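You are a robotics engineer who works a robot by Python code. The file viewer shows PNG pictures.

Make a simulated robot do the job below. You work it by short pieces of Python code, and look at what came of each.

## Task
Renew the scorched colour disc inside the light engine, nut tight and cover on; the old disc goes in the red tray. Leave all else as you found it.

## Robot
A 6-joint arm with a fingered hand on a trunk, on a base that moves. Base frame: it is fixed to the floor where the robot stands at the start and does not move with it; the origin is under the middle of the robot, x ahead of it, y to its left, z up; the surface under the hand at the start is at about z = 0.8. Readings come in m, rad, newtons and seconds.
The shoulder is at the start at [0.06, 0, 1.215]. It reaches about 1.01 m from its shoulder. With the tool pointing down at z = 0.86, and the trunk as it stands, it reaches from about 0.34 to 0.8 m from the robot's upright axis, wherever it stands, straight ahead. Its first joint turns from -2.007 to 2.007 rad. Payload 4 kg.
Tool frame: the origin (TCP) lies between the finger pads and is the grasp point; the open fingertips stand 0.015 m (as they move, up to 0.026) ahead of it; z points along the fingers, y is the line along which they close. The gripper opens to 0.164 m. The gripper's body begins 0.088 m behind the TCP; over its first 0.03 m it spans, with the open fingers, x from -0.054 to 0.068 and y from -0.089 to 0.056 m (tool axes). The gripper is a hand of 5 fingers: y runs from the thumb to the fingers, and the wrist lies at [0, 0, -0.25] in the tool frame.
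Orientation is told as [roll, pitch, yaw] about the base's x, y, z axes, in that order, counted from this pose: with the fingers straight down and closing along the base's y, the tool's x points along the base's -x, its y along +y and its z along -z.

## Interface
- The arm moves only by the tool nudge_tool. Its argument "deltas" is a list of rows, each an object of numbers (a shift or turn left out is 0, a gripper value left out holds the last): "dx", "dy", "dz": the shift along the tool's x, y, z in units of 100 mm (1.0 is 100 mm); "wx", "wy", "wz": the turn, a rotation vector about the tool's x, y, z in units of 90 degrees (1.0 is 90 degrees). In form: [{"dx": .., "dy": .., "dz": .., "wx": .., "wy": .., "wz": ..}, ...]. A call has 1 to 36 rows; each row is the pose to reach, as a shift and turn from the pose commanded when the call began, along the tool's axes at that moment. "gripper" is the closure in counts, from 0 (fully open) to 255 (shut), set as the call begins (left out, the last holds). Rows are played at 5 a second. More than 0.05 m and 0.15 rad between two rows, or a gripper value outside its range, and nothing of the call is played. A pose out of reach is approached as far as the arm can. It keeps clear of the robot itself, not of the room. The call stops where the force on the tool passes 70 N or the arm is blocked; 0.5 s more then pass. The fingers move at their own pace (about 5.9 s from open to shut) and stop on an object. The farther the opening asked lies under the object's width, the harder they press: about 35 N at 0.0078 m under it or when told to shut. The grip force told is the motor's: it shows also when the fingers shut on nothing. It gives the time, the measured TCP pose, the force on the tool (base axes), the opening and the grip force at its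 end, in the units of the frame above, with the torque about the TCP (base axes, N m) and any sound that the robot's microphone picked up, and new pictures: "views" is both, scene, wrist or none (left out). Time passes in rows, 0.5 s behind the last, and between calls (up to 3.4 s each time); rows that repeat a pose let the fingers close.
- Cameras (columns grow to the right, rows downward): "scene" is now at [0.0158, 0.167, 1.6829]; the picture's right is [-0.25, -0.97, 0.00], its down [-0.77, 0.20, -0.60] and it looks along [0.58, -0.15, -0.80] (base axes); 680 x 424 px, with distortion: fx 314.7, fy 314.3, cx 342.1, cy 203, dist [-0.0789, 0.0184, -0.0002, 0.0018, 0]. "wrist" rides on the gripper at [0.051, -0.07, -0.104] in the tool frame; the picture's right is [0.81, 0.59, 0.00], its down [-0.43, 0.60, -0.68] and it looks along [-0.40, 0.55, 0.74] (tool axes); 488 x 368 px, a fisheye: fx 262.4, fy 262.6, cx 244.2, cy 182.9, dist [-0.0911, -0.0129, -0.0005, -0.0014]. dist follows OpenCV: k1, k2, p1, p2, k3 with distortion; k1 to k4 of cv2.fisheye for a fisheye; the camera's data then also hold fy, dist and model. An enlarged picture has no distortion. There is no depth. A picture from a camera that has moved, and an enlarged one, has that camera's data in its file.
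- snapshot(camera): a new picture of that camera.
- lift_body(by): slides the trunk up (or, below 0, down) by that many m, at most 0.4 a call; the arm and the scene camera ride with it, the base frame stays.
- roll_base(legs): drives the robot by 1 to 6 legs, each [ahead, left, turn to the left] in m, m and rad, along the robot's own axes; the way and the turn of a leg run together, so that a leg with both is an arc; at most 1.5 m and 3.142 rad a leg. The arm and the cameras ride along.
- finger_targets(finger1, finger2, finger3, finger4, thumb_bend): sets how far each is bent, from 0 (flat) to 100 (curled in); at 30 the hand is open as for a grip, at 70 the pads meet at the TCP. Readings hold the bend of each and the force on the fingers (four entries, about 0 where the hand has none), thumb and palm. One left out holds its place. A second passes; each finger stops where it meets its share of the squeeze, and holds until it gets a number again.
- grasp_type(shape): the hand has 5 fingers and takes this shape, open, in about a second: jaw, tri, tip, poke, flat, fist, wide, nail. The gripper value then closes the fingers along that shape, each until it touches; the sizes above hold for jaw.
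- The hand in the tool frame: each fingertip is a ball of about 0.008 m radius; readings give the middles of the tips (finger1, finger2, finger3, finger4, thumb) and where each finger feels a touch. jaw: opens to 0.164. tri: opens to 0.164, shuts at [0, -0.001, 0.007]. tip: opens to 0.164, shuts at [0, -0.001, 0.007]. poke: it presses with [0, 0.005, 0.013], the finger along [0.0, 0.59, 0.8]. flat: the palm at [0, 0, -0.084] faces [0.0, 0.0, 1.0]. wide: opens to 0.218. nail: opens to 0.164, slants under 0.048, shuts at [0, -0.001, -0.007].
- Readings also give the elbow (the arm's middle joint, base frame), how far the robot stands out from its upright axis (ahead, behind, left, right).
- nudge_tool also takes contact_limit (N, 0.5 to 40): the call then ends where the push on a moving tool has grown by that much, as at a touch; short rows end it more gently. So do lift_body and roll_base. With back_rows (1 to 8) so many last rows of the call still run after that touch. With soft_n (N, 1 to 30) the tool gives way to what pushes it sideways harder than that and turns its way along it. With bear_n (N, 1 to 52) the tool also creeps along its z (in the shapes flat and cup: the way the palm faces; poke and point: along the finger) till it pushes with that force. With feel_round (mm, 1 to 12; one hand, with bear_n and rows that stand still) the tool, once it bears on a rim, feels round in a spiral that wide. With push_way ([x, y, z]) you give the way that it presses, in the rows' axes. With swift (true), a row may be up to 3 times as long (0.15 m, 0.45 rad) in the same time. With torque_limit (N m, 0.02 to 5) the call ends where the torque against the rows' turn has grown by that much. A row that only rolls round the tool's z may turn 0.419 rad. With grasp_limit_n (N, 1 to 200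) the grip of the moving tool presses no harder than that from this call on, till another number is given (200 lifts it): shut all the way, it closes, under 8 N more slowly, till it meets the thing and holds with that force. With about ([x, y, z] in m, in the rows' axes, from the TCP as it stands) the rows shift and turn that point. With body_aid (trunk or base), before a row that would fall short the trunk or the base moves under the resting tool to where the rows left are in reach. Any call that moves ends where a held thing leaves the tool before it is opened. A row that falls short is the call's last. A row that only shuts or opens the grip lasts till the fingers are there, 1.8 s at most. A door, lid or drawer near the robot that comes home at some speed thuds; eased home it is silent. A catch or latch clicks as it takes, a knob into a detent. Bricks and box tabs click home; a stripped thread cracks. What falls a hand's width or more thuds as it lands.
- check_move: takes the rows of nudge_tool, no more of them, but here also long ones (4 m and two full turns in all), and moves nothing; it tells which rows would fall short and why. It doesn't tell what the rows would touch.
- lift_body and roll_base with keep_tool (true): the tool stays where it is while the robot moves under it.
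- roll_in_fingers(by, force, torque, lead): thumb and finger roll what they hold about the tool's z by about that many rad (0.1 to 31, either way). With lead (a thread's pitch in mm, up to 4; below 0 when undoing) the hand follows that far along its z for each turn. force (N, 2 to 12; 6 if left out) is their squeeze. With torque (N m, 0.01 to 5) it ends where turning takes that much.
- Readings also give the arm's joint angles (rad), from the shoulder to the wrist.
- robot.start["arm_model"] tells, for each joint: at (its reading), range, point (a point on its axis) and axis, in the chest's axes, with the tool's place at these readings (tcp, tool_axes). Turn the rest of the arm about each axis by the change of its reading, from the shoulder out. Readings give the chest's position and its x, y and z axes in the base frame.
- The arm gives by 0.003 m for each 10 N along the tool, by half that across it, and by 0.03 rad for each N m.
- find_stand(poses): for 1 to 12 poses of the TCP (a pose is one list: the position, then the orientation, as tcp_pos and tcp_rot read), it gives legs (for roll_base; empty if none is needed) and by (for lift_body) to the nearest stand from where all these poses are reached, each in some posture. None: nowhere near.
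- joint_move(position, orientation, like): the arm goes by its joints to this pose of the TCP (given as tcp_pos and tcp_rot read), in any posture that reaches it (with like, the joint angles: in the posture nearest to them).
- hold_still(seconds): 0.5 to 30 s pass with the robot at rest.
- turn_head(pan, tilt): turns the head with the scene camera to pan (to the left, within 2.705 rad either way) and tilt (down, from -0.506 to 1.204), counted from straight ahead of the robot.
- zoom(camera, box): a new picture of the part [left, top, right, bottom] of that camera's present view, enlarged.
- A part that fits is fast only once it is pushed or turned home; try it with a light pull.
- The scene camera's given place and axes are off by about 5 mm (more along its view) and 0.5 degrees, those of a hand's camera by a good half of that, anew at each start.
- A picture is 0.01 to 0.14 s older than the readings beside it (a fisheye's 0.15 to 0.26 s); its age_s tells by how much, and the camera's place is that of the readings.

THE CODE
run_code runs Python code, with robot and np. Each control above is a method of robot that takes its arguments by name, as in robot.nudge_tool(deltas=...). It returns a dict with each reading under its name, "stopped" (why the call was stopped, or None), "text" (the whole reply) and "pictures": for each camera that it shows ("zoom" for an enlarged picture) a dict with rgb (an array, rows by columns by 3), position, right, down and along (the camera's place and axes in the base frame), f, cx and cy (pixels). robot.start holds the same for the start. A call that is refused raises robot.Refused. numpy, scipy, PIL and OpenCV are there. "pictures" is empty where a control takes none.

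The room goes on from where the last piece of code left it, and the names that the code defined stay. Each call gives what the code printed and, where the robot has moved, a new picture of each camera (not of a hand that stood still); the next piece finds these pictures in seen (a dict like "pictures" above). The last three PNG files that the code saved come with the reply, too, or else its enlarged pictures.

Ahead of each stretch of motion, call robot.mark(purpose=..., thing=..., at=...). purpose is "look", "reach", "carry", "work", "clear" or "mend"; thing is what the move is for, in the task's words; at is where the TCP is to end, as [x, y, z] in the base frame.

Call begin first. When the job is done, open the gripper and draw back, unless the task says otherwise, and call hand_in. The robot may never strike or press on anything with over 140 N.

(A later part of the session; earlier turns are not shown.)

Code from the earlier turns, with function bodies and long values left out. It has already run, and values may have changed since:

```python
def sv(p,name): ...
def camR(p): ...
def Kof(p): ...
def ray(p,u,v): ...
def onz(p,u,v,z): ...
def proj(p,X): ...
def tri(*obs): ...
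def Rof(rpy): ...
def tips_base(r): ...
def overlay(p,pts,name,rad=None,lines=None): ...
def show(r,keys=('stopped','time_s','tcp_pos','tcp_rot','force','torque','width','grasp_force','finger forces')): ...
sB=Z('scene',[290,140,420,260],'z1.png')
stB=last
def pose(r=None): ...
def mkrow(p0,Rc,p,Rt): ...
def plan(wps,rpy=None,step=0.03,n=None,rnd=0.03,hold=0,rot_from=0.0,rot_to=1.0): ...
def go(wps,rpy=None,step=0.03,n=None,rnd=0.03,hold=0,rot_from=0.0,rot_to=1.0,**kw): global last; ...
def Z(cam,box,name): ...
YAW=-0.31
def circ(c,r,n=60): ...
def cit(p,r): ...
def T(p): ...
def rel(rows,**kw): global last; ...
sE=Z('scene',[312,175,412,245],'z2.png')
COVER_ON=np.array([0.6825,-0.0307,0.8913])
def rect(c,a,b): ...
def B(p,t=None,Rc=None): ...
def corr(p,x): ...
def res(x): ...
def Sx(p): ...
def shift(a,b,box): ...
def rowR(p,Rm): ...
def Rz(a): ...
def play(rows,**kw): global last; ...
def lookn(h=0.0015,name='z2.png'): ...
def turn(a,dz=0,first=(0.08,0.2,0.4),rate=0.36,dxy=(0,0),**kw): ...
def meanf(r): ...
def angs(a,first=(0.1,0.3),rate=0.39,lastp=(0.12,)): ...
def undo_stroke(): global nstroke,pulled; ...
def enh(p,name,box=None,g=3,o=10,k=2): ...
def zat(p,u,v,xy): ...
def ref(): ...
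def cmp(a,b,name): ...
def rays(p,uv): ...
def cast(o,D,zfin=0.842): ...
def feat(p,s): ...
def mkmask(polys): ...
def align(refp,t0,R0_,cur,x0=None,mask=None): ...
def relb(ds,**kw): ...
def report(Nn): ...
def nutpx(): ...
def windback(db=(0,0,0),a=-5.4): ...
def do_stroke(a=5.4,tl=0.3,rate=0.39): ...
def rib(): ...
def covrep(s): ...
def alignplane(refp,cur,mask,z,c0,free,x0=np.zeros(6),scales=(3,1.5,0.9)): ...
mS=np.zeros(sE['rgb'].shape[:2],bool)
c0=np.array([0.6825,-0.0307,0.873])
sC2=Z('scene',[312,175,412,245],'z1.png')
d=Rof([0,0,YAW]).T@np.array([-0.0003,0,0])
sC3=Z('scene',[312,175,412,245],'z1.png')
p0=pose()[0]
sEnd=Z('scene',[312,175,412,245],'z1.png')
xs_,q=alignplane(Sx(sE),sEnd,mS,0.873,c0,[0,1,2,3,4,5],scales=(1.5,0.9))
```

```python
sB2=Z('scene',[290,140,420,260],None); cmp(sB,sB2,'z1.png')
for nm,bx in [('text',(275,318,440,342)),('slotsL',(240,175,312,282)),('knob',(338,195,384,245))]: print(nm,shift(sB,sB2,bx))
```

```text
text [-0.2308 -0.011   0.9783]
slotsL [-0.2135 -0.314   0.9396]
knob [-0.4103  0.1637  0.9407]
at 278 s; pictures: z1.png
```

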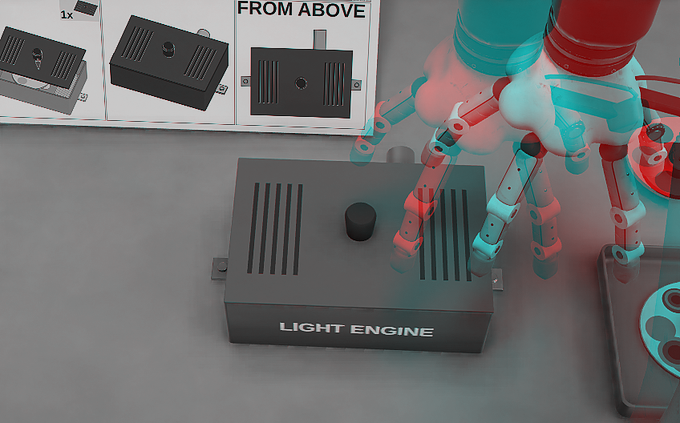

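Request:
hand_in()

```text
Handed in.
```

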